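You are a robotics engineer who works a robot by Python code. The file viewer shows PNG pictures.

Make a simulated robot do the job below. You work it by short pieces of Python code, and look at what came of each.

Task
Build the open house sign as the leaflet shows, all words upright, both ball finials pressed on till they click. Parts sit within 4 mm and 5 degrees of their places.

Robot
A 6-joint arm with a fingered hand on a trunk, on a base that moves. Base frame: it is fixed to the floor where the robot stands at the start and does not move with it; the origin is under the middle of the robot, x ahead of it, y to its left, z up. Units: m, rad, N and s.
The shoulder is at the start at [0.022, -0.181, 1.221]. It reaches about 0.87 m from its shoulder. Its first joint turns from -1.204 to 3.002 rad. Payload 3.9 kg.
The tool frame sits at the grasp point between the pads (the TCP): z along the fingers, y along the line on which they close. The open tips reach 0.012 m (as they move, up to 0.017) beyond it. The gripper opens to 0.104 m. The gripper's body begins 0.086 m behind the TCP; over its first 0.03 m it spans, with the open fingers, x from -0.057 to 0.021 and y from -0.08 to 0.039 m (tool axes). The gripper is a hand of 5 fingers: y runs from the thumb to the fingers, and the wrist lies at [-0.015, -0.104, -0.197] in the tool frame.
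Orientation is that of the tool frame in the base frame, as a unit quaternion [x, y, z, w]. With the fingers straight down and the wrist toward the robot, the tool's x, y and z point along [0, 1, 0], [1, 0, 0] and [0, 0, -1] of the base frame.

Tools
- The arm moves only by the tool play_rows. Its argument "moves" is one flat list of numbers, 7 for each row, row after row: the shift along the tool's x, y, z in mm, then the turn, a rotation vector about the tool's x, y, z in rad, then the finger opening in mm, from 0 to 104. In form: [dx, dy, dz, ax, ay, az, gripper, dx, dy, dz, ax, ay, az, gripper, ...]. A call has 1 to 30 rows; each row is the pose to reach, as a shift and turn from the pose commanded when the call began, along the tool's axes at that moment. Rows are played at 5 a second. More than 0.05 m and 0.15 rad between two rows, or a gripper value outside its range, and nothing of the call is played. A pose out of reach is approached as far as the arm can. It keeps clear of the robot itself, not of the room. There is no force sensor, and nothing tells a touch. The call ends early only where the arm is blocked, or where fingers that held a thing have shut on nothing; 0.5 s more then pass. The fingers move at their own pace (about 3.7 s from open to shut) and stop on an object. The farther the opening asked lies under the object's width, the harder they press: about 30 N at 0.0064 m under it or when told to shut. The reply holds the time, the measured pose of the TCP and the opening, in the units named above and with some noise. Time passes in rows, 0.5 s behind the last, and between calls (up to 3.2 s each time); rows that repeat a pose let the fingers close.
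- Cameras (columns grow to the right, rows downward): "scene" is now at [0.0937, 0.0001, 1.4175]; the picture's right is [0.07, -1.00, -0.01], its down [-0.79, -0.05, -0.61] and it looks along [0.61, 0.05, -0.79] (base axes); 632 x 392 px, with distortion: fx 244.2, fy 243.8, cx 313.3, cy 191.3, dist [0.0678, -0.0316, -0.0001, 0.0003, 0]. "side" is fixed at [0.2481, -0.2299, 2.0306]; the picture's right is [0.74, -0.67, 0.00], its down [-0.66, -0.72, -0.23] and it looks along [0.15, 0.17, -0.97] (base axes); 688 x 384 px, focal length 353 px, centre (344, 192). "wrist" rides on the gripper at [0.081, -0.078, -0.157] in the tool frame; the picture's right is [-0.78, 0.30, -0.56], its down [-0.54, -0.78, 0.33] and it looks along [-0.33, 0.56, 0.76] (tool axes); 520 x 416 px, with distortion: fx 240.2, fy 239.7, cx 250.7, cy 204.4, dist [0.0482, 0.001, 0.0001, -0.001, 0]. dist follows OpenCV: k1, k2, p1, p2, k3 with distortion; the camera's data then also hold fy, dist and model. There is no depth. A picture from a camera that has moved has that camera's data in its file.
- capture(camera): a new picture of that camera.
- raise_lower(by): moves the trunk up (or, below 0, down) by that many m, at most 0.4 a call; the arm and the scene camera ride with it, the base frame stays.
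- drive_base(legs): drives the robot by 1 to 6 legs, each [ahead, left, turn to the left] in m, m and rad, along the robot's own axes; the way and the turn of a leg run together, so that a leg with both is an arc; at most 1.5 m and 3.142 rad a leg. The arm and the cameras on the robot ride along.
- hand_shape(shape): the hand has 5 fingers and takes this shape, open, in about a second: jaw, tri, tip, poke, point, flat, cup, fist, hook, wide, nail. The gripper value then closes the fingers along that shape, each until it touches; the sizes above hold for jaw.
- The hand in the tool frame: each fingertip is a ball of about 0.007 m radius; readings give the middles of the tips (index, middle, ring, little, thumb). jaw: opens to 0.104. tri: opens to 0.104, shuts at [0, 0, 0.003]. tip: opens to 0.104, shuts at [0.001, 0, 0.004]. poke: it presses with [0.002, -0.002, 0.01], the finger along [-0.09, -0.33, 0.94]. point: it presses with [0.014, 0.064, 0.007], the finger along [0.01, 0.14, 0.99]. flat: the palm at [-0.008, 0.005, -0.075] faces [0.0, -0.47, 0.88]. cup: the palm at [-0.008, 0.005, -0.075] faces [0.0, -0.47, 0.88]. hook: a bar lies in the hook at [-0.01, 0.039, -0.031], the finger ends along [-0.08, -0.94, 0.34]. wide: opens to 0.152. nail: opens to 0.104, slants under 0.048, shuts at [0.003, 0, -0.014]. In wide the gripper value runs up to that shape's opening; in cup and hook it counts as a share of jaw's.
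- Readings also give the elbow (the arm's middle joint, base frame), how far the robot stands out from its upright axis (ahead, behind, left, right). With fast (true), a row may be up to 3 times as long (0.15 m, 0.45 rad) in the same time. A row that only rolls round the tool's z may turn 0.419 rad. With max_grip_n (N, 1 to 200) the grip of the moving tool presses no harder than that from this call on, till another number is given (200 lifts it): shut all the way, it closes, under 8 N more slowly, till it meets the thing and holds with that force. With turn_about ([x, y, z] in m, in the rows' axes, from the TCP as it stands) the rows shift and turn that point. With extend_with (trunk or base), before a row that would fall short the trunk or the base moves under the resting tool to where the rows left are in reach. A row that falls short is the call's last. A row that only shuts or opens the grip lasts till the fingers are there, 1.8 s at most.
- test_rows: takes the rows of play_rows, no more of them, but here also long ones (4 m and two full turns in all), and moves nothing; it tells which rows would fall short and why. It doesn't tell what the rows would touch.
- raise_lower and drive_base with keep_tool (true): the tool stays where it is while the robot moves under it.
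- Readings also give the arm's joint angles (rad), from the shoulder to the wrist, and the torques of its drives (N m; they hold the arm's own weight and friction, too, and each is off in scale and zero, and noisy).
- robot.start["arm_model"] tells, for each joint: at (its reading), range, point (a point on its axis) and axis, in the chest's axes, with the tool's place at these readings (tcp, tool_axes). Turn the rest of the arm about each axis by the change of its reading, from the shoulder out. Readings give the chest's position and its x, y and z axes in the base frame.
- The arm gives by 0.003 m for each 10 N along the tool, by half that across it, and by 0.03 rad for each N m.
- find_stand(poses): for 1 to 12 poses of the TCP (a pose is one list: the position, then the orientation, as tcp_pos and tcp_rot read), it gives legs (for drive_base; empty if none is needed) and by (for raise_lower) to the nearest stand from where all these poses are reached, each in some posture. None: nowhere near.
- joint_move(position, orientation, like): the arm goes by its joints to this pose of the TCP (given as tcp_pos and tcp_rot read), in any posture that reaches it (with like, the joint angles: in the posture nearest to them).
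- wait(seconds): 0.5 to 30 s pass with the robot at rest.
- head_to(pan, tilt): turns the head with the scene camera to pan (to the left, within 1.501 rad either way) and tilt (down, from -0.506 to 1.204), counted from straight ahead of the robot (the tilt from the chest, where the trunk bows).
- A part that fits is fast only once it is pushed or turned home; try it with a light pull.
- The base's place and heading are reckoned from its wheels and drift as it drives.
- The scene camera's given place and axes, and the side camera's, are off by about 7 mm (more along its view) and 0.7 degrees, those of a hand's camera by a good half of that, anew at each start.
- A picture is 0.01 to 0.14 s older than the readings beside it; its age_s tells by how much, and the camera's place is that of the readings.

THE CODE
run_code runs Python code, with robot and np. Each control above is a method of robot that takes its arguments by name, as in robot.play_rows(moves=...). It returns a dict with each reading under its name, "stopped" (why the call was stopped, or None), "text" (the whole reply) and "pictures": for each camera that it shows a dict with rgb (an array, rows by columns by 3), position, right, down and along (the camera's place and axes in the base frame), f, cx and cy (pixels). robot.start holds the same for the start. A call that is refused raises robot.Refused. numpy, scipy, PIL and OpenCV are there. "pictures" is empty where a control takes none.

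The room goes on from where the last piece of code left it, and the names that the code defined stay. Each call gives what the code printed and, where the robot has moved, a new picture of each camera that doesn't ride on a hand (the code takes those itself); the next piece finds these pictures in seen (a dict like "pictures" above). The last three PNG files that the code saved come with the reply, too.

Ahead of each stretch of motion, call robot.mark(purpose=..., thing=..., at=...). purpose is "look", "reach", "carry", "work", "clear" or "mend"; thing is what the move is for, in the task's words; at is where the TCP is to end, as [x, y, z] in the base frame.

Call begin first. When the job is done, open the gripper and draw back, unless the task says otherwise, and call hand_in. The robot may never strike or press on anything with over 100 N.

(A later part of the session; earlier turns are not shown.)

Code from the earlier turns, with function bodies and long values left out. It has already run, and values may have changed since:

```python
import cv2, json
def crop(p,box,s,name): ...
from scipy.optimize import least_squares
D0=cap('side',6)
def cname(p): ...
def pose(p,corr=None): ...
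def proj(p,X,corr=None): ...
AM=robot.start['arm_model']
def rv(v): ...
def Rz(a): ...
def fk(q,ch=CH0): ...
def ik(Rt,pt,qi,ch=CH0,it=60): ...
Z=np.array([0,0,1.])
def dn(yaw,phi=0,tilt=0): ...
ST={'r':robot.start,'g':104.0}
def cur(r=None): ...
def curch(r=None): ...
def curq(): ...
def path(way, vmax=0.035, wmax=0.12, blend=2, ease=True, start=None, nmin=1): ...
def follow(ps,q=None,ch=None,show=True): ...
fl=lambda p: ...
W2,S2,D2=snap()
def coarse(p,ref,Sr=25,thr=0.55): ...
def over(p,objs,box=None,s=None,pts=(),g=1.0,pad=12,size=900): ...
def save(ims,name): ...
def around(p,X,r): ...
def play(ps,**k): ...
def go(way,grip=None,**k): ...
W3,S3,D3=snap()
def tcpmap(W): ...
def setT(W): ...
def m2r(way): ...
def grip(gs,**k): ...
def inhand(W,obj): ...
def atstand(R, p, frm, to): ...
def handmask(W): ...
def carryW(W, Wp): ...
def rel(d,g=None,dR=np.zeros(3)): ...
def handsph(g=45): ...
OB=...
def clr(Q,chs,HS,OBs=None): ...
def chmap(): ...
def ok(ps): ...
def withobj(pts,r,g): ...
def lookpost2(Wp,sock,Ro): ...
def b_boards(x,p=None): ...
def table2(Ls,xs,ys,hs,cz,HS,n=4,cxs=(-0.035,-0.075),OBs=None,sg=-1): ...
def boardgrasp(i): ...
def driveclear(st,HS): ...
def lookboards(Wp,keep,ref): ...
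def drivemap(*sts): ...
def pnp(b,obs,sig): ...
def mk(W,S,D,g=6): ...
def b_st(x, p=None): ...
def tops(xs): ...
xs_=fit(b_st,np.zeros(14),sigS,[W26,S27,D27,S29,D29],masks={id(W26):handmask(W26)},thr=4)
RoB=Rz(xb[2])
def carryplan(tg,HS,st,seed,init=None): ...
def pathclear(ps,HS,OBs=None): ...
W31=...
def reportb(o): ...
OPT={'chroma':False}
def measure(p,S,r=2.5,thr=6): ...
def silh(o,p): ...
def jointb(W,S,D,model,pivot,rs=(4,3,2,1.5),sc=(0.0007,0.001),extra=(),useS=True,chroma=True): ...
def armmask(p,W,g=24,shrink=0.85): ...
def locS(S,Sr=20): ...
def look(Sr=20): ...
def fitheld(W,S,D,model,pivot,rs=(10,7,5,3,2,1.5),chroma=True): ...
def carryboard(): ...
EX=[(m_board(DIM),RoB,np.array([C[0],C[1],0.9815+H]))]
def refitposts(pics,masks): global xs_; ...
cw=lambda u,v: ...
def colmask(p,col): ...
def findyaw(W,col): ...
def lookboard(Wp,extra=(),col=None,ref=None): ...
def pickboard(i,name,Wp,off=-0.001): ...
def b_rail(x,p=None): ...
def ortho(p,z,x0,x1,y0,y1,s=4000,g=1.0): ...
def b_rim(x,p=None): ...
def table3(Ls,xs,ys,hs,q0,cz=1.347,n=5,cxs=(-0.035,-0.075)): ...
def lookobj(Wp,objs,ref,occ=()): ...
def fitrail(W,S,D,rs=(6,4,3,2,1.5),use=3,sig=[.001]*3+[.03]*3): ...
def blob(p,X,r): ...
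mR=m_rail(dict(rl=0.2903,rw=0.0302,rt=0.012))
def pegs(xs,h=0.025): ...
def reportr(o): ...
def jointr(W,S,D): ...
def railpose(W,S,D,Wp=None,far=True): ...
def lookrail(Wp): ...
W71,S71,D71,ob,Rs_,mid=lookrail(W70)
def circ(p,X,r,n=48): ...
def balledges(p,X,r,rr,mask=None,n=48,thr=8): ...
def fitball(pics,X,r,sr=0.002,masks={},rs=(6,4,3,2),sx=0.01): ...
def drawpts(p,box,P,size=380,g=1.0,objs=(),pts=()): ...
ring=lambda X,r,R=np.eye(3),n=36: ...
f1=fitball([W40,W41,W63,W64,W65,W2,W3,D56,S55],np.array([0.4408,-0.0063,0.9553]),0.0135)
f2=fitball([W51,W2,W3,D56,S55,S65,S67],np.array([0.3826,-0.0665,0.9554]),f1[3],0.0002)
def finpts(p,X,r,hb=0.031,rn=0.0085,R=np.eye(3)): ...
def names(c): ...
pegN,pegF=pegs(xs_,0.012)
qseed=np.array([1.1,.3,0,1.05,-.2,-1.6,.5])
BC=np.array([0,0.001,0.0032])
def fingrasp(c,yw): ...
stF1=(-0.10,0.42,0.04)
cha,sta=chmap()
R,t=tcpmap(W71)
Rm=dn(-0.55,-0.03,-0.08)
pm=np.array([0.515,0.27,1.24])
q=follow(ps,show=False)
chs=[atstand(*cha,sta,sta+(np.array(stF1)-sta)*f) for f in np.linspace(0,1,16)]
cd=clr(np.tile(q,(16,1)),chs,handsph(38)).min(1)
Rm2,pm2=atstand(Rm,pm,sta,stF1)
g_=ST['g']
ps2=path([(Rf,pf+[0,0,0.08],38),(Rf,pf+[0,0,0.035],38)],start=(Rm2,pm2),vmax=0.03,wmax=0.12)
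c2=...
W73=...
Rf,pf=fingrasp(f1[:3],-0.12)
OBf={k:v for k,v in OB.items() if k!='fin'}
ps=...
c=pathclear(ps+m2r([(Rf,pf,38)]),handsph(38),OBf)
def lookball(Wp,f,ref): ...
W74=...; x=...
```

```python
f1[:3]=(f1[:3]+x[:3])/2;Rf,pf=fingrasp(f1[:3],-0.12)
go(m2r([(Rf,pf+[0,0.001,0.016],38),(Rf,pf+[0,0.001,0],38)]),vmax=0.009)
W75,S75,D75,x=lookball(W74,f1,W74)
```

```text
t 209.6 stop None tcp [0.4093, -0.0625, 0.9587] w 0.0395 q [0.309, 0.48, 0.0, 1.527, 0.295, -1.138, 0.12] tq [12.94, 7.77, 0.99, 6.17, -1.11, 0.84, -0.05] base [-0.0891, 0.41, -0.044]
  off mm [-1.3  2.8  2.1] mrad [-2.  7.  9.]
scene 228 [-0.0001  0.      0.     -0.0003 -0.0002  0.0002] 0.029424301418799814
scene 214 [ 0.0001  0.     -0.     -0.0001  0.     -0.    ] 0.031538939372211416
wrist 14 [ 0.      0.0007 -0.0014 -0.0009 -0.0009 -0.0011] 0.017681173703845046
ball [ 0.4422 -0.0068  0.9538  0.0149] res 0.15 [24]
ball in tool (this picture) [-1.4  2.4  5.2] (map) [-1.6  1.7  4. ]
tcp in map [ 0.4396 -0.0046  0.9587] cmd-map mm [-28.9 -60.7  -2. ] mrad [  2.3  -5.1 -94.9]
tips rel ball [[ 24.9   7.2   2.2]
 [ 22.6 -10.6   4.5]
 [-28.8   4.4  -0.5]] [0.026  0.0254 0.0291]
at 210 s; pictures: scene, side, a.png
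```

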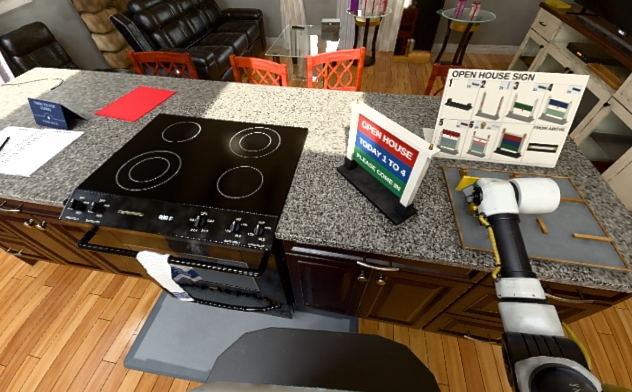

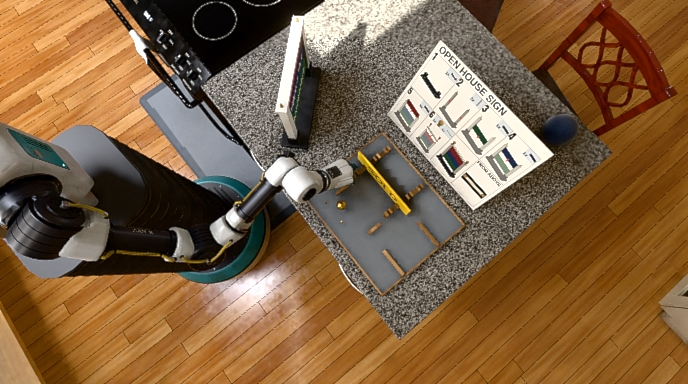

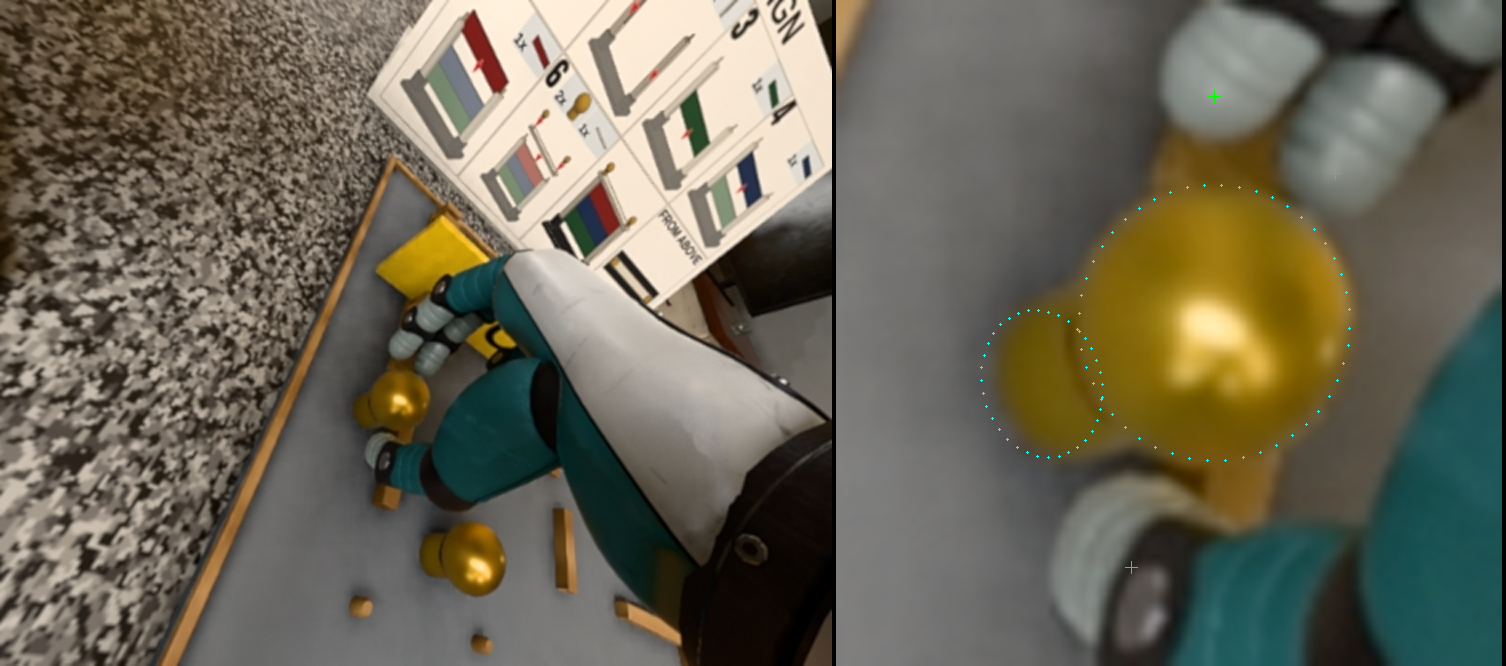

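```python
def neckpts(p,c,ax,hb,rn,n=22):
    cam=pose(p)[1];b=c-hb*ax;v=cam-b;v-=ax*(v@ax);v/=np.linalg.norm(v);w=np.cross(ax,v);th=np.linspace(-np.pi/2,np.pi/2,n)
    P=[b+rn*(np.cos(a)*v+np.sin(a)*w) for a in th];T=[-np.sin(a)*v+np.cos(a)*w for a in th]
    for s in (-1,1):
        for h in np.arange(0.002,0.018,0.002): P.append(b+s*rn*w+h*ax);T.append(ax)
    return np.array(P),np.array(T)
axof=lambda a:rv([a[0],a[1],0])@Z
def fitfin(pics,x0,sig,masks={},rs=(4,3,2,1.5),thr=6,quiet=False):
    # x: ball centre, tilt about map x and y, ball radius, neck length, neck radius
    x0=np.array(x0,float);x=x0.copy();sig=np.array(sig,float)
    for rr in rs:
        obs=[]
        for p in pics:
            wr=cname(p)=='wrist';r_=rr if wr else min(rr,1.5);m,nn,k=balledges(p,x[:3],x[5],r_,masks.get(id(p)),48 if wr else 16)
            cam=pose(p)[1];ax=axof(x[3:5]);Pb=circ(p,x[:3],x[5],len(m));d=(x[:3]-cam)/np.linalg.norm(x[:3]-cam);dn_=-(ax-d*(ax@d));dn_/=np.linalg.norm(dn_);k&=((Pb-x[:3])@dn_<x[5]*0.68)
            P,T=neckpts(p,x[:3],ax,x[6],x[7]);u=proj(p,P);tg=proj(p,P+1e-4*T)-u;n2=np.c_[tg[:,1],-tg[:,0]];n2/=np.linalg.norm(n2,axis=1)[:,None]
            OPT['chroma']=True;m2,k2=measure(p,np.c_[np.zeros((len(P),3)),u,n2],r_,thr);OPT['chroma']=False
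            e=P-cam;e/=np.linalg.norm(e,axis=1)[:,None];k2&=np.linalg.norm(np.cross(e,x[:3]-cam),axis=1)>x[5]+0.0012
            if id(p) in masks: k2&=masks[id(p)][u[:,1].astype(int),u[:,0].astype(int)]==0
            obs.append((p,m,nn,k,m2,n2,k2,1 if wr else 0.5))
        def f(x):
            o=[(x-x0)/sig]
            for p,m,nn,k,m2,n2,k2,w in obs: o+=[((proj(p,circ(p,x[:3],x[5],len(m)))-m)*nn).sum(1)[k]/0.4,((proj(p,neckpts(p,x[:3],axof(x[3:5]),x[6],x[7])[0])-m2)*n2).sum(1)[k2]/0.4*w]
            return np.concatenate(o)
        def loss(z):
            o=np.vstack([np.log1p(z),1/(1+z),-1/(1+z)**2]);o[0,:8]=z[:8];o[1,:8]=1;o[2,:8]=0;return o
        s=least_squares(f,x,x_scale=sig,loss=loss);x=s.x
    if not quiet: print('fin',x,'res %.2f'%(np.median(np.abs(s.fun[8:]))*0.4),[(int(o[3].sum()),int(o[6].sum())) for o in obs])
    return x
def drawfin(p,x,r,size=500,g=0.8,**k): return drawpts(p,around(p,x[:3]-[0,0,0.015],r),np.vstack([circ(p,x[:3],x[5]),neckpts(p,x[:3],axof(x[3:5]),x[6],x[7])[0]]),size=size,g=g,**k)
def tipmask(W):
    m=np.zeros(W['rgb'].shape[:2],np.uint8);R,t=tcpmap(W)
    for dz,dy,r in ((0,0,13),(0.012,-0.006,14),(0.024,-0.012,14)):
        u=proj(W,t+R@(np.array(W['st']['fingertips'][4])+[0,dy,-dz]))[0];cv2.circle(m,(int(u[0]),int(u[1])),r,1,-1)
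    return m
xf1=fitfin([W74,W75],np.r_[f1[:3],0,0,0.015,0.031,0.009],[.0005]*3+[1e-4]*2+[.0005,.003,.001],{id(w):tipmask(w) for w in (W74,W75)})
xf2=fitfin([W73,W74,W75,W2,W3],np.r_[f2[:3],0,0,0.015,0.031,0.009],[.001]*3+[1e-4]*2+[.0005,.003,.001])
save([drawfin(W75,xf1,45),drawfin(W75,xf2,45),drawfin(W3,xf2,35)],'b.png')
Rc=ST['cmd'][0];w=rel(Rc@[-0.0013,0.0015,0.001])
play([w,w,(w[0],w[1],16),(w[0],w[1],16)],max_grip_n=7);print(ST['r']['fingertips'])
W76,S76,D76=look(10);carryW(W76,W75);coarse(W76,W75,6)
x=fitfin([W76],xf1,[.001]*3+[.1]*2+[1e-5]*3,{id(W76):tipmask(W76)});save([drawfin(W76,x,45,700)],'a.png')
```

```text
fin [ 0.4415 -0.0063  0.9544  0.     -0.      0.015   0.0282  0.0094] res 0.14 [(27, 24), (32, 28)]
fin [ 0.3833 -0.0661  0.9544  0.     -0.      0.0146  0.0277  0.0094] res 0.15 [(18, 22), (35, 28), (35, 30), (35, 32), (35, 34)]
t 211.9 stop None tcp [0.4118, -0.0644, 0.9597] w 0.0222 q [0.316, 0.48, 0.0, 1.517, 0.295, -1.134, 0.115] tq [12.6, 7.46, 1.06, 5.68, -0.84, 0.54, -0.08] base [-0.0891, 0.41, -0.044]
  off mm [-0.1  2.6  3.8] mrad [-2.  4.  4.]
[[0.0079, 0.0174, 0.0037], [-0.008, 0.0177, 0.0034], [-0.0255, -0.0069, -0.0626], [-0.0355, -0.0066, -0.0682], [-0.0005, -0.0201, 0.003]]
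scene 227 [-0.0001 -0.     -0.     -0.0002 -0.0002  0.0002] 0.030032365381615023
scene 214 [ 0.0001  0.     -0.     -0.0001  0.     -0.    ] 0.031620774033058296
wrist 15 [ 0.0003  0.0001  0.0017  0.0008 -0.     -0.0007] 0.015542047607908671
fin [ 0.4419 -0.0066  0.9543  0.0115 -0.0008  0.015   0.0282  0.0094] res 0.11 [(29, 24)]
at 212 s; pictures: scene, side, b.png, a.png
```

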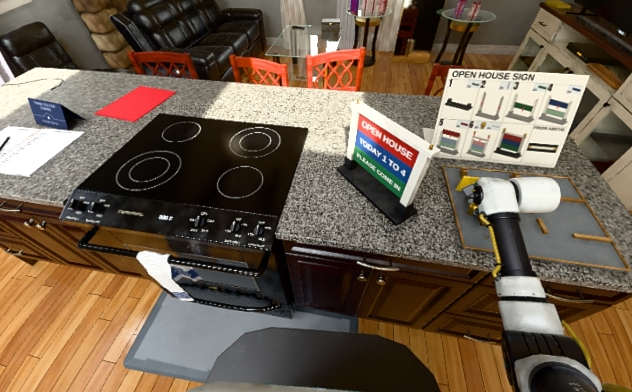

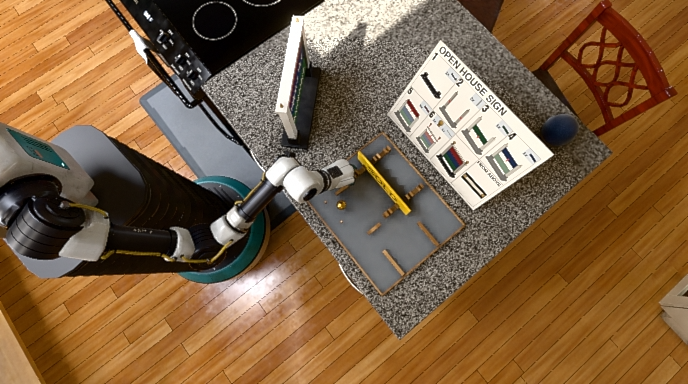

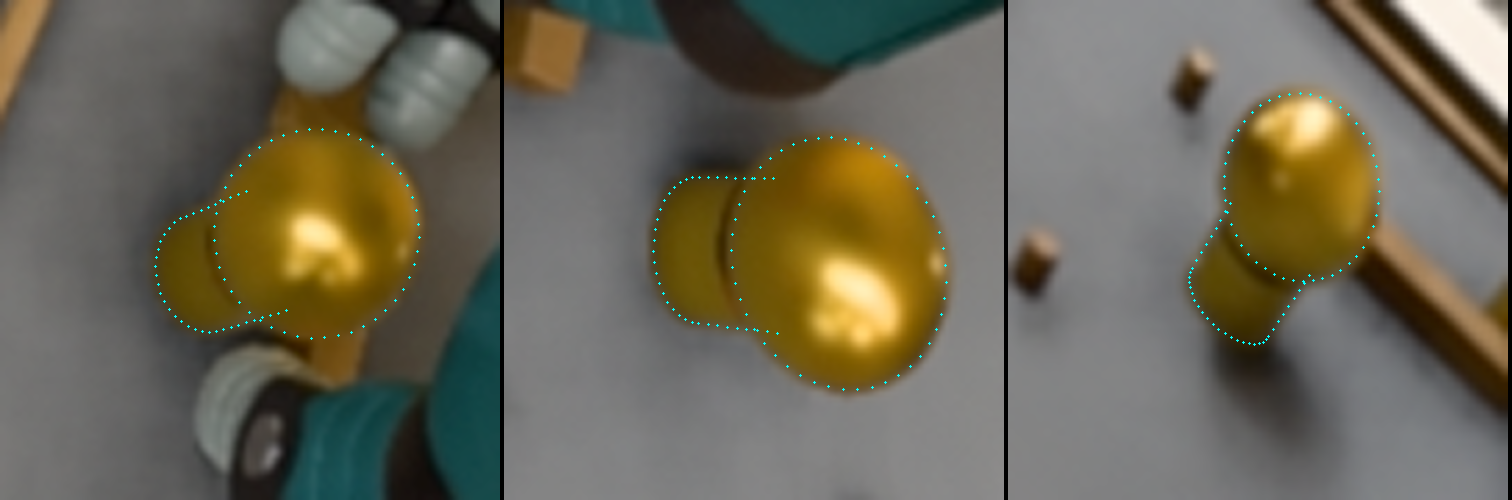

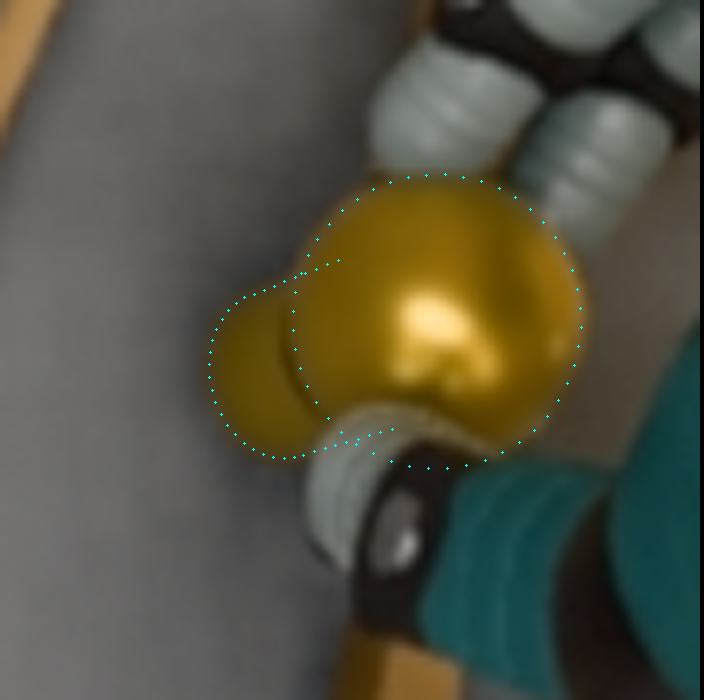

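```python
HB=0.0285;FIN=np.array([0.015,0.0282,0.0094])
def finobj(x): return (None,rv([x[3],x[4],0]),x[:3]-HB*axof(x[3:5]))
def finx(W):
    R,t=tcpmap(W);Ro=R@ST['in'][0];ax=Ro[:,2];return np.r_[t+R@ST['in'][1]+HB*ax,-ax[1],ax[0],FIN]
def finfit(W,extra=(),sig=0.001,rs=(4,3,2,1.5),masks={}):
    x=fitfin([W]+list(extra),finx(W),[sig]*3+[.1]*2+[1e-5]*3,{id(W):tipmask(W),**masks},rs=rs);R,t=tcpmap(W);o=finobj(x);inhand(W,o)
    print('ball in tool',(R.T@(x[:3]-t)*1000).round(1),'axis in tool',ST['in'][0][:,2]);return x,o
x,ob=finfit(W76);setT(W76);R,t=tcpmap(W76);print(t)
stPF=(-0.05,0.76,0.05);cha,sta=chmap()
def fintool(bottom,yw):
    R=dn(yw,-0.08,-0.09);a=R@ST['in'][0][:,2];R=rv(np.cross(a,Z))@R;return R,np.array(bottom)-R@ST['in'][1]
Rt,pt=atstand(*fintool(pegF+[0,0,0.014+0.032],-0.55),stPF,sta)
HSf=withobj([[0,0,0.009],[0,0,HB]],0.012,24)
ps=path(m2r([(R,t+[0,0,0.06],16),(dn(-0.25,-0.08,-0.09),[0.49,-0.012,1.14],16),(Rt,pt,16)]),start=ST['cmd'],vmax=0.026,wmax=0.1,blend=3)
ps=[rel([0,0,0.004])]+ps
c=pathclear(ps[3:],HSf,OBf)
if ok(ps) and c>0.02:
    robot.mark(purpose='carry',thing='first ball finial',at=fl(m2r([fintool(pegF,-0.55)+(0,)])[0][1]))
    play(ps,max_grip_n=9);W77,S77,D77=look(10);carryW(W77,W76);coarse(W77,D0,10);x,ob=finfit(W77);save([drawfin(W77,x,45,600)],'b.png')
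    if driveclear(stPF,HSf)>0.02 and ST['r']['grip_width']>0.019:
        drivemap(stPF);W78,S78,D78=look(22);print(chmap()[1]);coarse(W78,W31,12);x,ob=finfit(W78)
        sg=b_st(xs_)+EX+[(mR,RoB,(pegN+pegF)/2)]
        save([over(W78,sg,(0,0,520,416),s=2,pts=[pegF,pegF+[0,0,0.014]]),drawfin(W78,x,45,600)],'a.png')
```

```text
fin [ 0.4407 -0.0024  0.9884 -0.0756 -0.0326  0.015   0.0282  0.0094] res 0.18 [(0, 17)]
ball in tool [  1.3   1.4 -29.5] axis in tool [-0.0088  0.0491 -0.9988]
tcp in map [ 0.4415 -0.0062  0.9591] cmd-map mm [-29.6 -60.8  -3.2] mrad [  3.3  -4.1 -94.6]
[ 0.4415 -0.0062  0.9591]
path clear [0.054 0.059 0.059 0.063 0.074 0.085 0.1   0.112 0.106 0.099 0.099 0.1  ] marg 0.48 [ 1.2   0.25  0.    0.91 -0.17 -1.48  0.35]
15 every row is in reach
t 216.2 stop None tcp [0.535, -0.0497, 1.2257] w 0.0159 q [1.199, 0.23, 0.0, 0.934, -0.192, -1.508, 0.347] tq [21.55, 1.01, 1.03, 6.03, -1.05, 0.62, -0.03] base [-0.0891, 0.41, -0.044]
  off mm [-1.7  4.4  2.3] mrad [-4.  2.  3.]
scene 224 [-0.0001 -0.0001  0.0001 -0.0002 -0.0003  0.0003] 0.03179962491621069
scene 217 [ 0.  0. -0.  0.  0. -0.] 0.030958689630054437
wrist 68 [-0.0008 -0.0004 -0.0006  0.0007 -0.0007  0.0028] 0.041659635478154655
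fin [0.5633 0.0209 1.255  0.0854 0.1222 0.015  0.0282 0.0094] res 0.08 [(0, 7)]
ball in tool [  1.1   0.5 -29.5] axis in tool [-0.0158  0.1963 -0.9804]
drive clear [0.096 0.088 0.083 0.082 0.085 0.092 0.099 0.087 0.073 0.061 0.049 0.04  0.035 0.028 0.022 0.023]
at 216 s; pictures: scene, side, b.png
```

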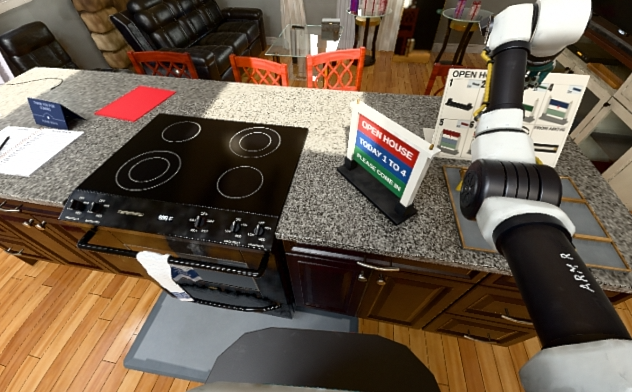

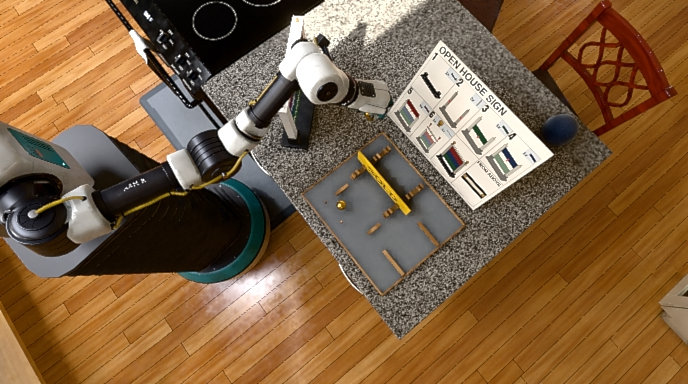

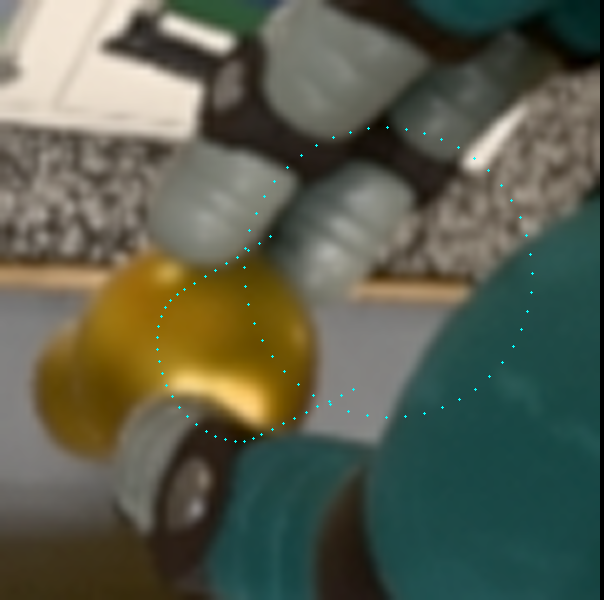

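```python
x76=fitfin([W76],xf1,[.001]*3+[.1]*2+[1e-5]*3,{id(W76):tipmask(W76)});R,t=tcpmap(W76);print('at pick',R.T@(x76[:3]-t));inhand(W76,finobj(x76))
W78,S78,D78=look(10);carryW(W78,W77);coarse(W78,D0,10)
ST['in']=(ST['in'][0],ST['in'][1]+[0,0,0.008])
x,ob=finfit(W78,sig=0.003,rs=(6,5,4,3,2,1.5));R,t=tcpmap(W78);tips=np.array(ST['r']['fingertips'])[[0,1,4]]@R.T+t;print(ST['r']['fingertips'],((tips-x[:3])*1000).round(1),np.linalg.norm(tips-x[:3],axis=1))
save([drawfin(W78,x,45,600,pts=tips),drawfin(S78,x,20,500),drawfin(D78,x,20,500)],'a.png');print(ST['r']['text'])
```

```text
fin [ 0.4419 -0.0066  0.9543  0.0115 -0.0008  0.015   0.0282  0.0094] res 0.11 [(29, 24)]
at pick [ 0.     -0.      0.0048]
scene 224 [-0.     -0.      0.     -0.0002 -0.0003  0.0002] 0.03060102757612526
scene 216 [ 0.  0. -0.  0.  0. -0.] 0.03189113335577076
wrist 69 [ 0.  0. -0. -0. -0.  0.] 0.0401111690853142
fin [ 0.563   0.0147  1.2104 -0.0777 -0.0689  0.015   0.0282  0.0094] res 0.10 [(20, 18)]
ball in tool [-3.9  1.4 15.3] axis in tool [ 0.0221 -0.0507 -0.9985]
[[0.0076, 0.0107, 0.0038], [-0.0088, 0.0163, 0.005], [-0.0248, -0.0058, -0.0601], [-0.0371, -0.0074, -0.0663], [-0.0001, -0.0168, 0.0034]] [[ 13.5   5.3  11.8]
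 [  9.7 -11.7  11. ]
 [-13.9  13.2  10.9]] [0.0187 0.0187 0.0221]
clock: 216.2
tcp_pos: [0.535, -0.0497, 1.2257]
tcp_rot: [0.894, 0.447, 0.008, 0.025]
grip_width: 0.0159
shape: tri
fingertips: [[0.0076, 0.0107, 0.0038], [-0.0088, 0.0163, 0.005], [-0.0248, -0.0058, -0.0601], [-0.0371, -0.0074, -0.0663], [-0.0001, -0.0168, 0.0034]]
joint angles: [1.199, 0.23, 0.0, 0.934, -0.192, -1.508, 0.347]
joint torques: [21.55, 1.01, 1.03, 6.03, -1.05, 0.62, -0.03]
elbow: [0.2223, 0.1404, 1.2601]
joints allow a turn about the tool's z of: [0.873, -1.222]
trunk travel left (down, up): [-0.448, 0.009]
robot x, y, heading: [-0.0891, 0.41, -0.044]
stands out: [0.69, 0.297, 0.284, 0.493]
chest position: [-0.143, 0.3973, 1.3468]
chest axes: [[0.9987, -0.0475, 0.0173], [0.0473, 0.9988, 0.0123], [-0.0179, -0.0114, 0.9998]]
head pan, tilt: [0.07, 0.866]
at 216 s; pictures: a.png
```

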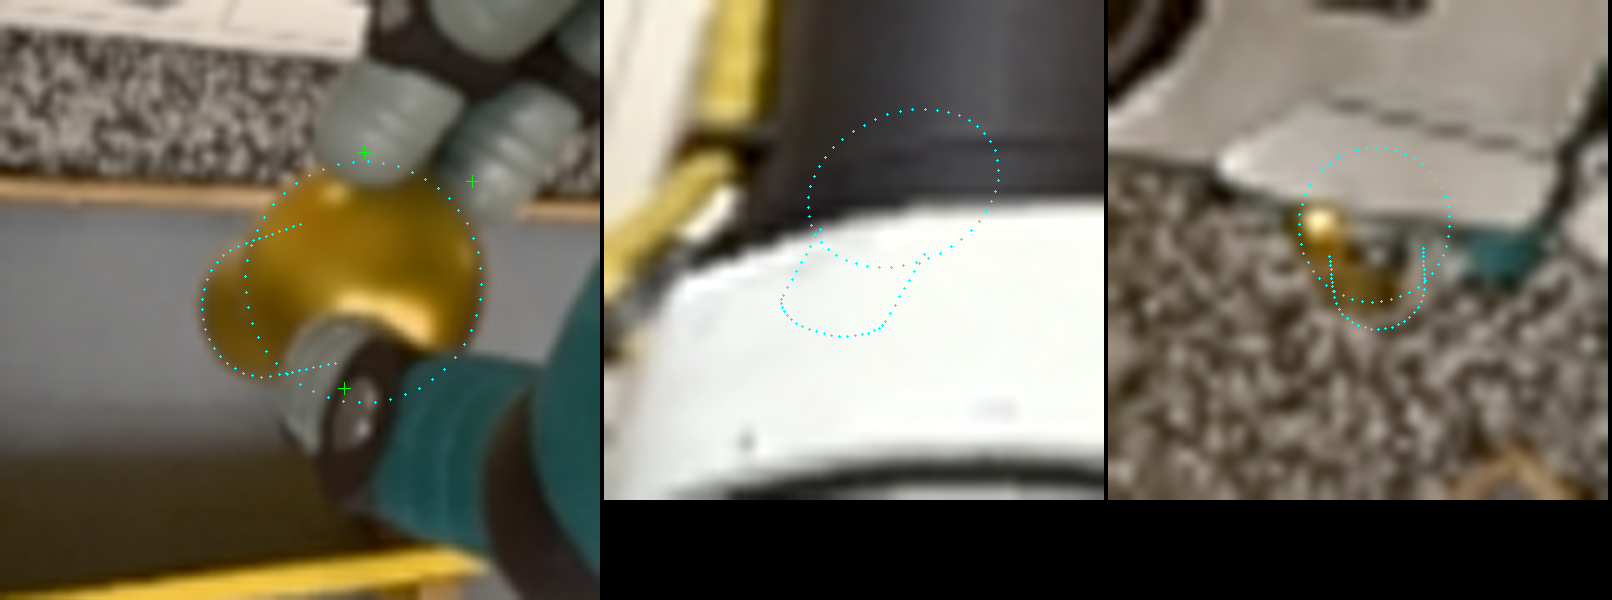

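```python
print(np.abs(W78['rgb'][220:290,215:275].astype(int)-W77['rgb'][220:290,215:275]).mean())
setT(W78);Qa,da=ST['T']
Rb_,pb_=fintool([0.4415,-0.0045,0.9544-HB+0.001],-0.15)
ps=path(m2r([(dn(-0.28,-0.04,0.0),[0.485,-0.012,1.13],16),(Rb_,pb_+[0,0,0.06],16),(Rb_,pb_+[0,0,0.006],16)]),start=ST['cmd'],vmax=0.046,wmax=0.13,blend=2)+m2r([(Rb_,pb_,16)])
c=pathclear(ps,handsph(16),OBf)
if ok(ps) and c>0.015:
    robot.mark(purpose='mend',thing='first ball finial',at=fl(ps[-1][1]))
    play(ps);W79,S79,D79=look(10);carryW(W79,W76);coarse(W79,W75,10);x,ob=finfit(W79,sig=0.003,rs=(6,5,4,3,2,1.5));print(ST['r']['fingertips'])
    save([over(W79,[],(0,0,520,416),s=1.6),drawfin(W79,x,45,666)],'a.png')
```

```text
1.7131746031746031
tcp in map [0.5633 0.0193 1.2255] cmd-map mm [-26.6 -73.4  -2.1] mrad [  2.1  -3.8 -92.2]
path clear [0.098 0.105 0.114 0.091 0.073 0.06  0.048 0.041 0.038] marg 0.43 [ 0.43  0.51  0.    1.42  0.43 -1.29  0.12]
9 every row is in reach
t 219.4 stop None tcp [0.4139, -0.0598, 0.9715] w 0.0168 q [0.435, 0.496, 0.0, 1.435, 0.41, -1.307, 0.12] tq [15.18, 8.28, 1.08, 6.34, -0.92, 0.73, -0.06] base [-0.0891, 0.41, -0.044]
  off mm [-0.5  2.7  3.3] mrad [1. 3. 5.]
scene 226 [ 0.0001 -0.      0.0001 -0.0004 -0.0002  0.0003] 0.03050594131561013
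scene 211 [ 0.      0.0001 -0.     -0.      0.0001 -0.    ] 0.031465246131972435
wrist 14 [-0.0006  0.0005  0.0002  0.0003 -0.0028  0.0006] 0.012283977692052844
fin [ 0.442  -0.0042  0.9559  0.0105 -0.0281  0.015   0.0282  0.0094] res 0.11 [(21, 18)]
ball in tool [-3.1  0.4 14. ] axis in tool [ 0.0104 -0.0753 -0.9971]
[[0.0074, 0.0107, 0.0026], [-0.0089, 0.0151, 0.0046], [-0.0248, -0.0045, -0.0615], [-0.0358, -0.0065, -0.0683], [0.0001, -0.0184, 0.0036]]
at 219 s; pictures: scene, side, a.png
```

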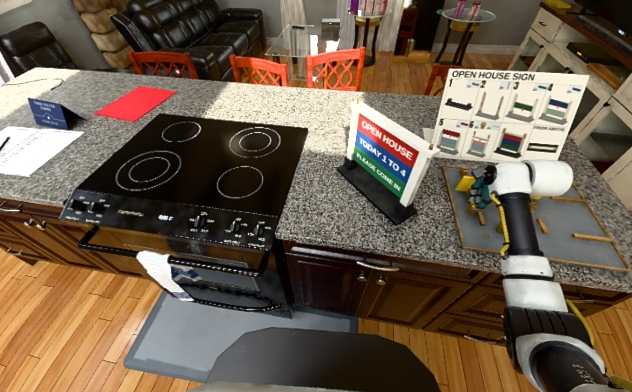

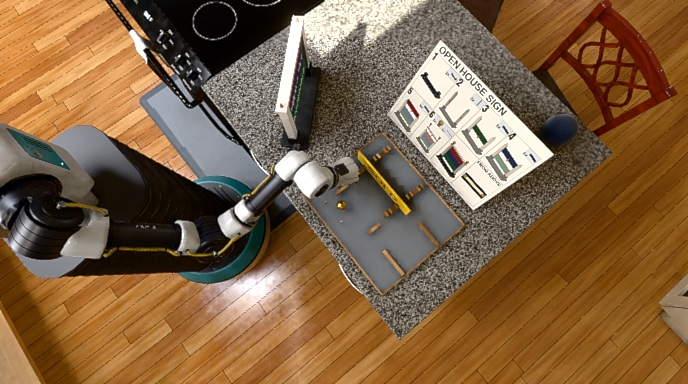

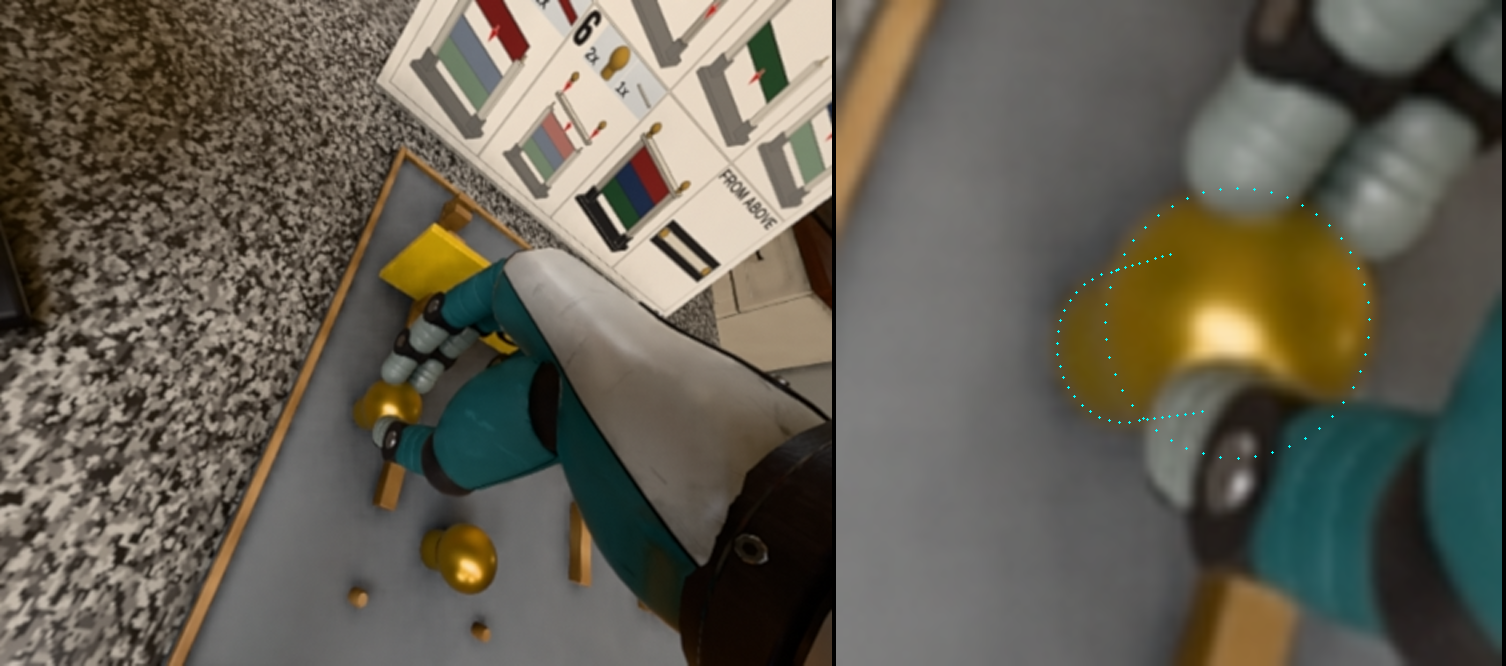

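```python
setT(W79);BC=np.array([0,-0.0003,0.0006])
fnew=np.r_[ob[2][:2],0.9544,0.015];Rf,pf=fingrasp(fnew[:3],-0.12)
w=rel([0,0,-0.002]);ps=[w,w,(w[0],w[1],35)];g_=ST['g'];ST['g']=35
ps+=path(m2r([(Rf,pf,35)]),start=w[:2],vmax=0.005,wmax=0.06);ST['g']=g_
if ok(ps):
    play(ps);W80,S80,D80=look(10);carryW(W80,W79);coarse(W80,W75,8)
    x=fitfin([W80],np.r_[fnew[:3],0,0,FIN],[.002,.002,.0003]+[.01]*2+[1e-5]*3,{id(W80):tipmask(W80)},rs=(6,4,3,2,1.5));R,t=tcpmap(W80);print('ball in tool',R.T@(x[:3]-t),ST['r']['fingertips'])
    save([over(W80,[],(0,0,520,416),s=1.6),drawfin(W80,x,45,666)],'a.png')
```

```text
tcp in map [ 0.4427 -0.0015  0.9699] cmd-map mm [-28.3 -61.   -1.7] mrad [ -1.   -2.2 -94.2]
8 every row is in reach
t 222.1 stop None tcp [0.414, -0.0615, 0.9546] w 0.0355 q [0.323, 0.466, 0.0, 1.503, 0.278, -1.131, 0.108] tq [13.37, 7.47, 0.95, 6.61, -1.09, 0.82, -0.1] base [-0.0891, 0.41, -0.044]
  off mm [-0.6  3.4  1.3] mrad [-6.  5.  3.]
scene 227 [-0.0002  0.     -0.0001 -0.0003 -0.0002  0.0002] 0.031151364356844624
scene 216 [ 0.0001  0.     -0.     -0.      0.     -0.    ] 0.03153181292947238
wrist 15 [ 0.0011 -0.0015  0.0001 -0.0038  0.0021 -0.001 ] 0.02318620261058868
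fin [ 0.4432 -0.0046  0.9546  0.0132  0.0014  0.015   0.0282  0.0094] res 0.14 [(30, 28)]
ball in tool [-0.0005  0.      0.002 ] [[0.008, 0.0241, 0.0042], [-0.0084, 0.0254, 0.0034], [-0.0254, -0.0072, -0.056], [-0.0358, -0.008, -0.0619], [0.0, -0.026, 0.0031]]
at 222 s; pictures: scene, side, a.png
```

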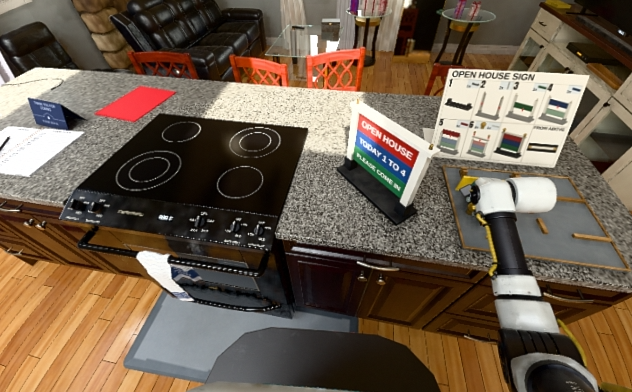

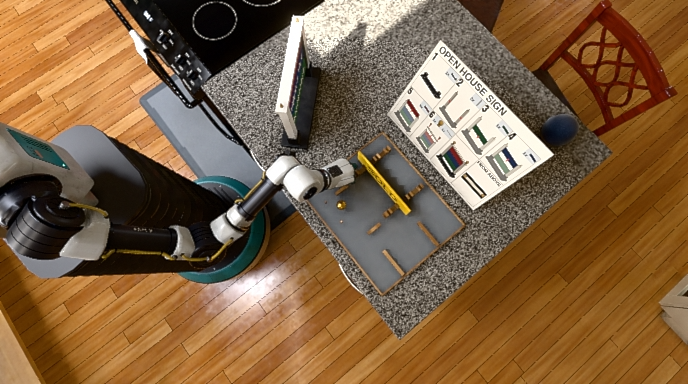

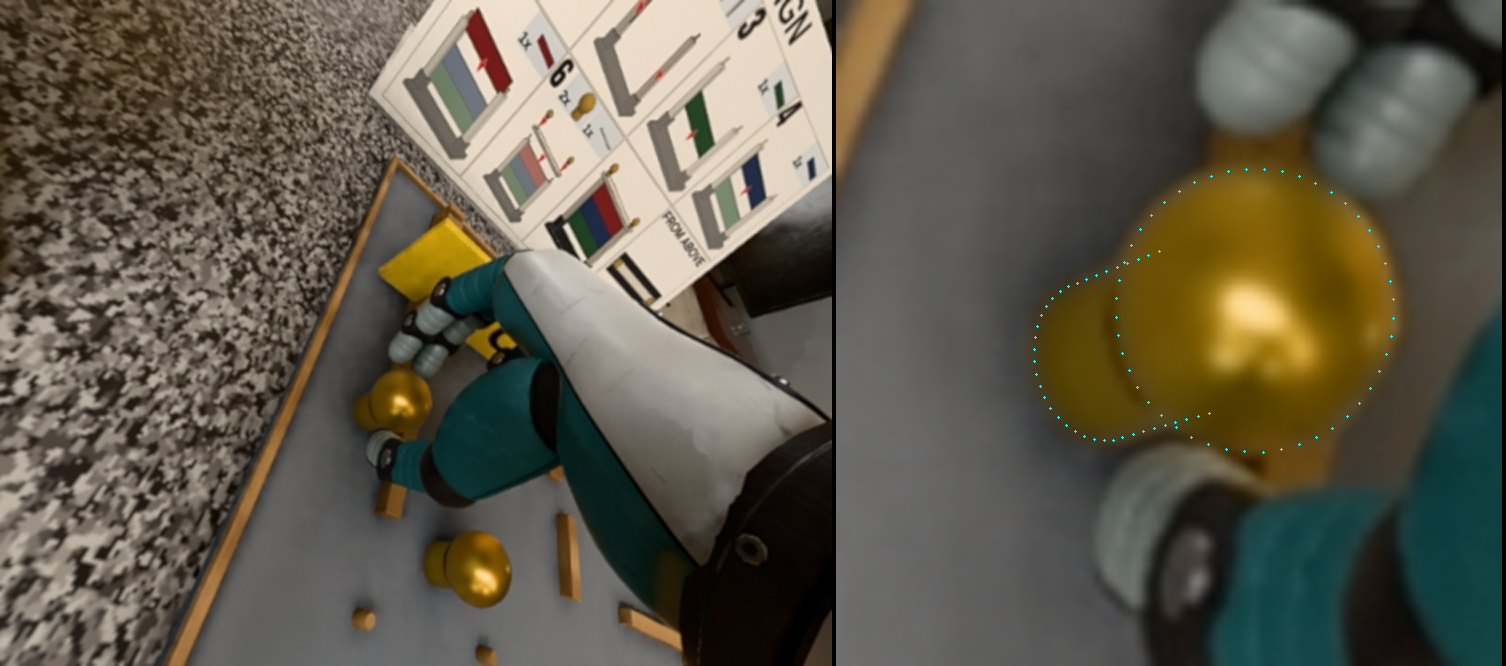

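```python
grip([20],max_grip_n=6)
W81,S81,D81=look(10);carryW(W81,W80);coarse(W81,W75,6);inhand(W80,finobj(x));x,ob=finfit(W81)
robot.mark(purpose='carry',thing='first ball finial',at=[0.622,0.287,1.211])
go([rel([0,0,0.045])],vmax=0.008)
W82,S82,D82=look(10);carryW(W82,W81);coarse(W82,W74,8);x2,ob=finfit(W82,sig=0.002,rs=(6,4,3,2,1.5));print(ST['r']['fingertips'])
save([drawfin(W81,x,45,666),drawfin(W82,x2,45,666)],'a.png')
```

```text
t 223.5 stop None tcp [0.4141, -0.0616, 0.9547] w 0.0258 q [0.323, 0.466, 0.0, 1.504, 0.278, -1.131, 0.11] tq [13.17, 8.15, 1.04, 6.28, -0.98, 0.6, -0.05] base [-0.0891, 0.41, -0.044]
  off mm [-0.5  3.3  1.4] mrad [-6.  5.  3.]
[[0.0091, 0.0202, 0.004], [-0.0093, 0.0199, 0.004], [-0.0246, -0.0073, -0.0615], [-0.0351, -0.0074, -0.0672], [-0.0002, -0.0203, 0.0028]]
scene 229 [ 0.     -0.0001  0.0001 -0.0003 -0.0002  0.0002] 0.028949697045419498
scene 215 [ 0.0001  0.     -0.     -0.      0.     -0.    ] 0.031049561687552796
wrist 16 [ 0.     -0.     -0.0009  0.002   0.001   0.0013] 0.018440275005533007
fin [ 0.4449 -0.0041  0.9548  0.0262  0.0774  0.015   0.0282  0.0094] res 0.15 [(31, 22)]
ball in tool [0.  1.2 1.2] axis in tool [-0.1016  0.1672 -0.9807]
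t 225.4 stop None tcp [0.4151, -0.0616, 1.0001] w 0.0263 q [0.36, 0.503, 0.0, 1.59, 0.309, -1.248, 0.127] tq [14.35, 8.39, 1.02, 6.4, -0.96, 0.71, -0.07] base [-0.0891, 0.41, -0.044]
  off mm [0.5 3.3 1.8] mrad [-4.  6.  3.]
scene 225 [-0.0001 -0.0001  0.0001 -0.0003 -0.0003  0.0002] 0.03072469048821347
scene 214 [ 0.0001  0.      0.     -0.0001  0.0001 -0.    ] 0.03124450387434763
wrist 21 [-0.0008  0.0002  0.0008  0.0023 -0.0006  0.0003] 0.01779053304333189
fin [ 0.4452 -0.0043  0.9978  0.0163  0.2467  0.015   0.0282  0.0094] res 0.15 [(24, 17)]
ball in tool [0.2 1.2 2.7] axis in tool [-0.0698  0.328  -0.9421]
[[0.0084, 0.0192, 0.003], [-0.0095, 0.0186, 0.0034], [-0.0245, -0.005, -0.0642], [-0.0362, -0.0076, -0.0686], [-0.0004, -0.0181, 0.0015]]
at 225 s; pictures: scene, side, a.png
```

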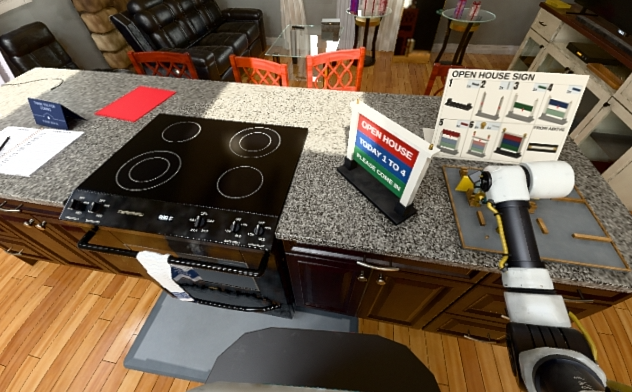

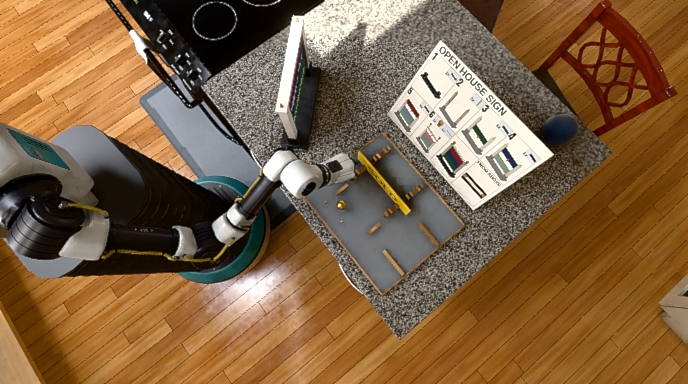

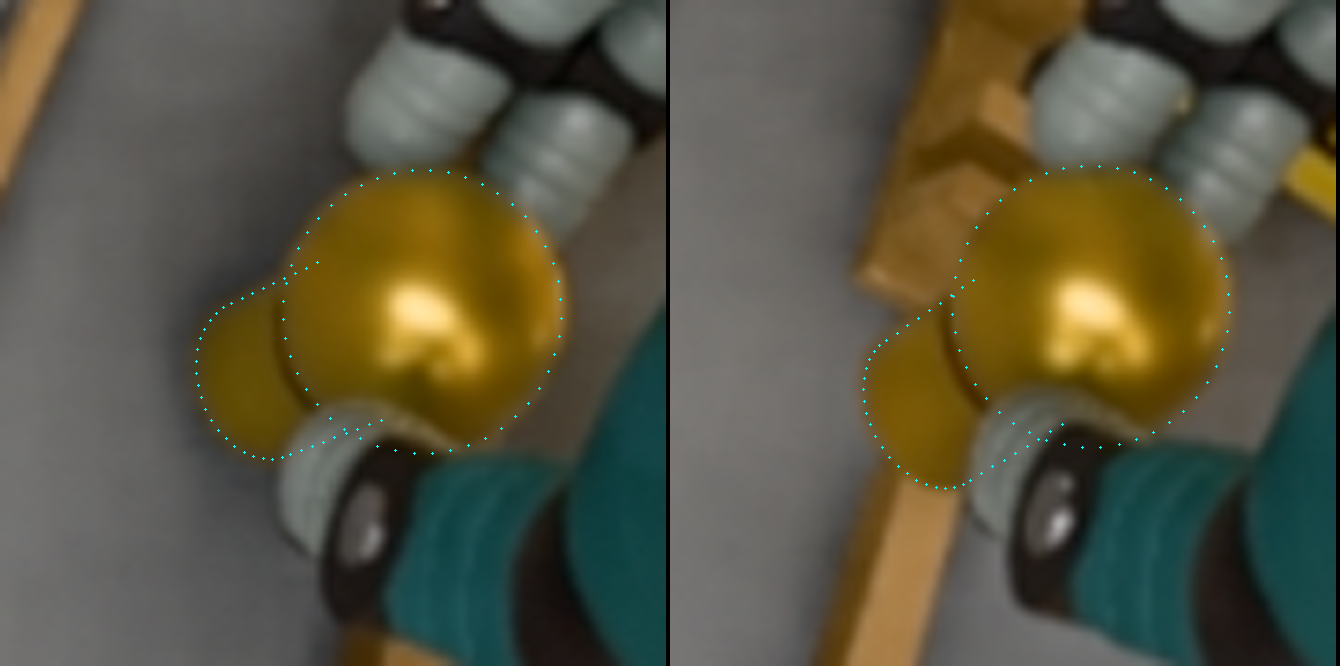

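```python
W83,S83,D83=look(10);carryW(W83,W82);x,ob=finfit(W83,sig=0.002,rs=(6,4,3,2,1.5));setT(W83)
HSf=withobj([[0,0,0.009],[0,0,HB]],0.012,24)
ps=path(m2r([fintool([0.452,-0.006,1.035],-0.15)+(20,)]),start=ST['cmd'],vmax=0.015,wmax=0.06)
c=pathclear(ps,HSf,OBf)
if ok(ps) and c>0.02 and abs(ST['in'][0][1,2])<0.42:
    play(ps);W84,S84,D84=look(10);carryW(W84,W83);coarse(W84,D0,10);x2,ob=finfit(W84,sig=0.002,rs=(6,4,3,2,1.5));print(ST['r']['fingertips'])
save([drawfin(W83,x,45,666),drawfin(W84,x2,45,666),drawfin(S84,x2,20,500)],'a.png')
```

```text
scene 225 [-0.0001 -0.      0.     -0.0003 -0.0003  0.0002] 0.031859525319390514
scene 212 [ 0.0001  0.      0.     -0.0001  0.0001 -0.    ] 0.03121680348066036
fin [ 0.446  -0.0055  0.9965  0.0412  0.2609  0.015   0.0282  0.0094] res 0.13 [(24, 17)]
ball in tool [-0.7  1.9  4.1] axis in tool [-0.0921  0.3439 -0.9345]
tcp in map [ 0.4438 -0.0042  1.0003] cmd-map mm [-29.2 -60.7  -2.1] mrad [  4.2  -5.6 -93.8]
path clear [0.053 0.056 0.062 0.07  0.072 0.073] marg 0.74 [ 0.24  0.6   0.    1.78  0.25 -1.07  0.31]
6 every row is in reach
t 227.9 stop None tcp [0.4188, -0.0642, 1.0661] w 0.027 q [0.248, 0.585, 0.0, 1.794, 0.236, -1.091, 0.3] tq [12.14, 9.19, 1.05, 6.26, -1.05, 0.92, -0.03] base [-0.0891, 0.41, -0.044]
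  off mm [-0.6  1.8  1.6] mrad [-4.  3.  5.]
scene 208 [-0.0001  0.      0.     -0.0003 -0.0003  0.0003] 0.029393400590876695
scene 201 [ 0.      0.     -0.     -0.      0.0001 -0.    ] 0.029459871608963795
wrist 96 [ 0.0019  0.0005 -0.0005  0.0003 -0.001  -0.0001] 0.04878232207144606
fin [ 0.4519 -0.0076  1.0635  0.0029 -0.0227  0.015   0.0282  0.0094] res 0.22 [(25, 21)]
ball in tool [-0.9  1.8  4.6] axis in tool [-0.0972  0.3227 -0.9415]
[[0.0084, 0.0192, 0.003], [-0.0102, 0.0193, 0.0035], [-0.0245, -0.005, -0.0642], [-0.0365, -0.0073, -0.0697], [-0.0005, -0.0195, 0.0019]]
at 228 s; pictures: scene, side, a.png
```

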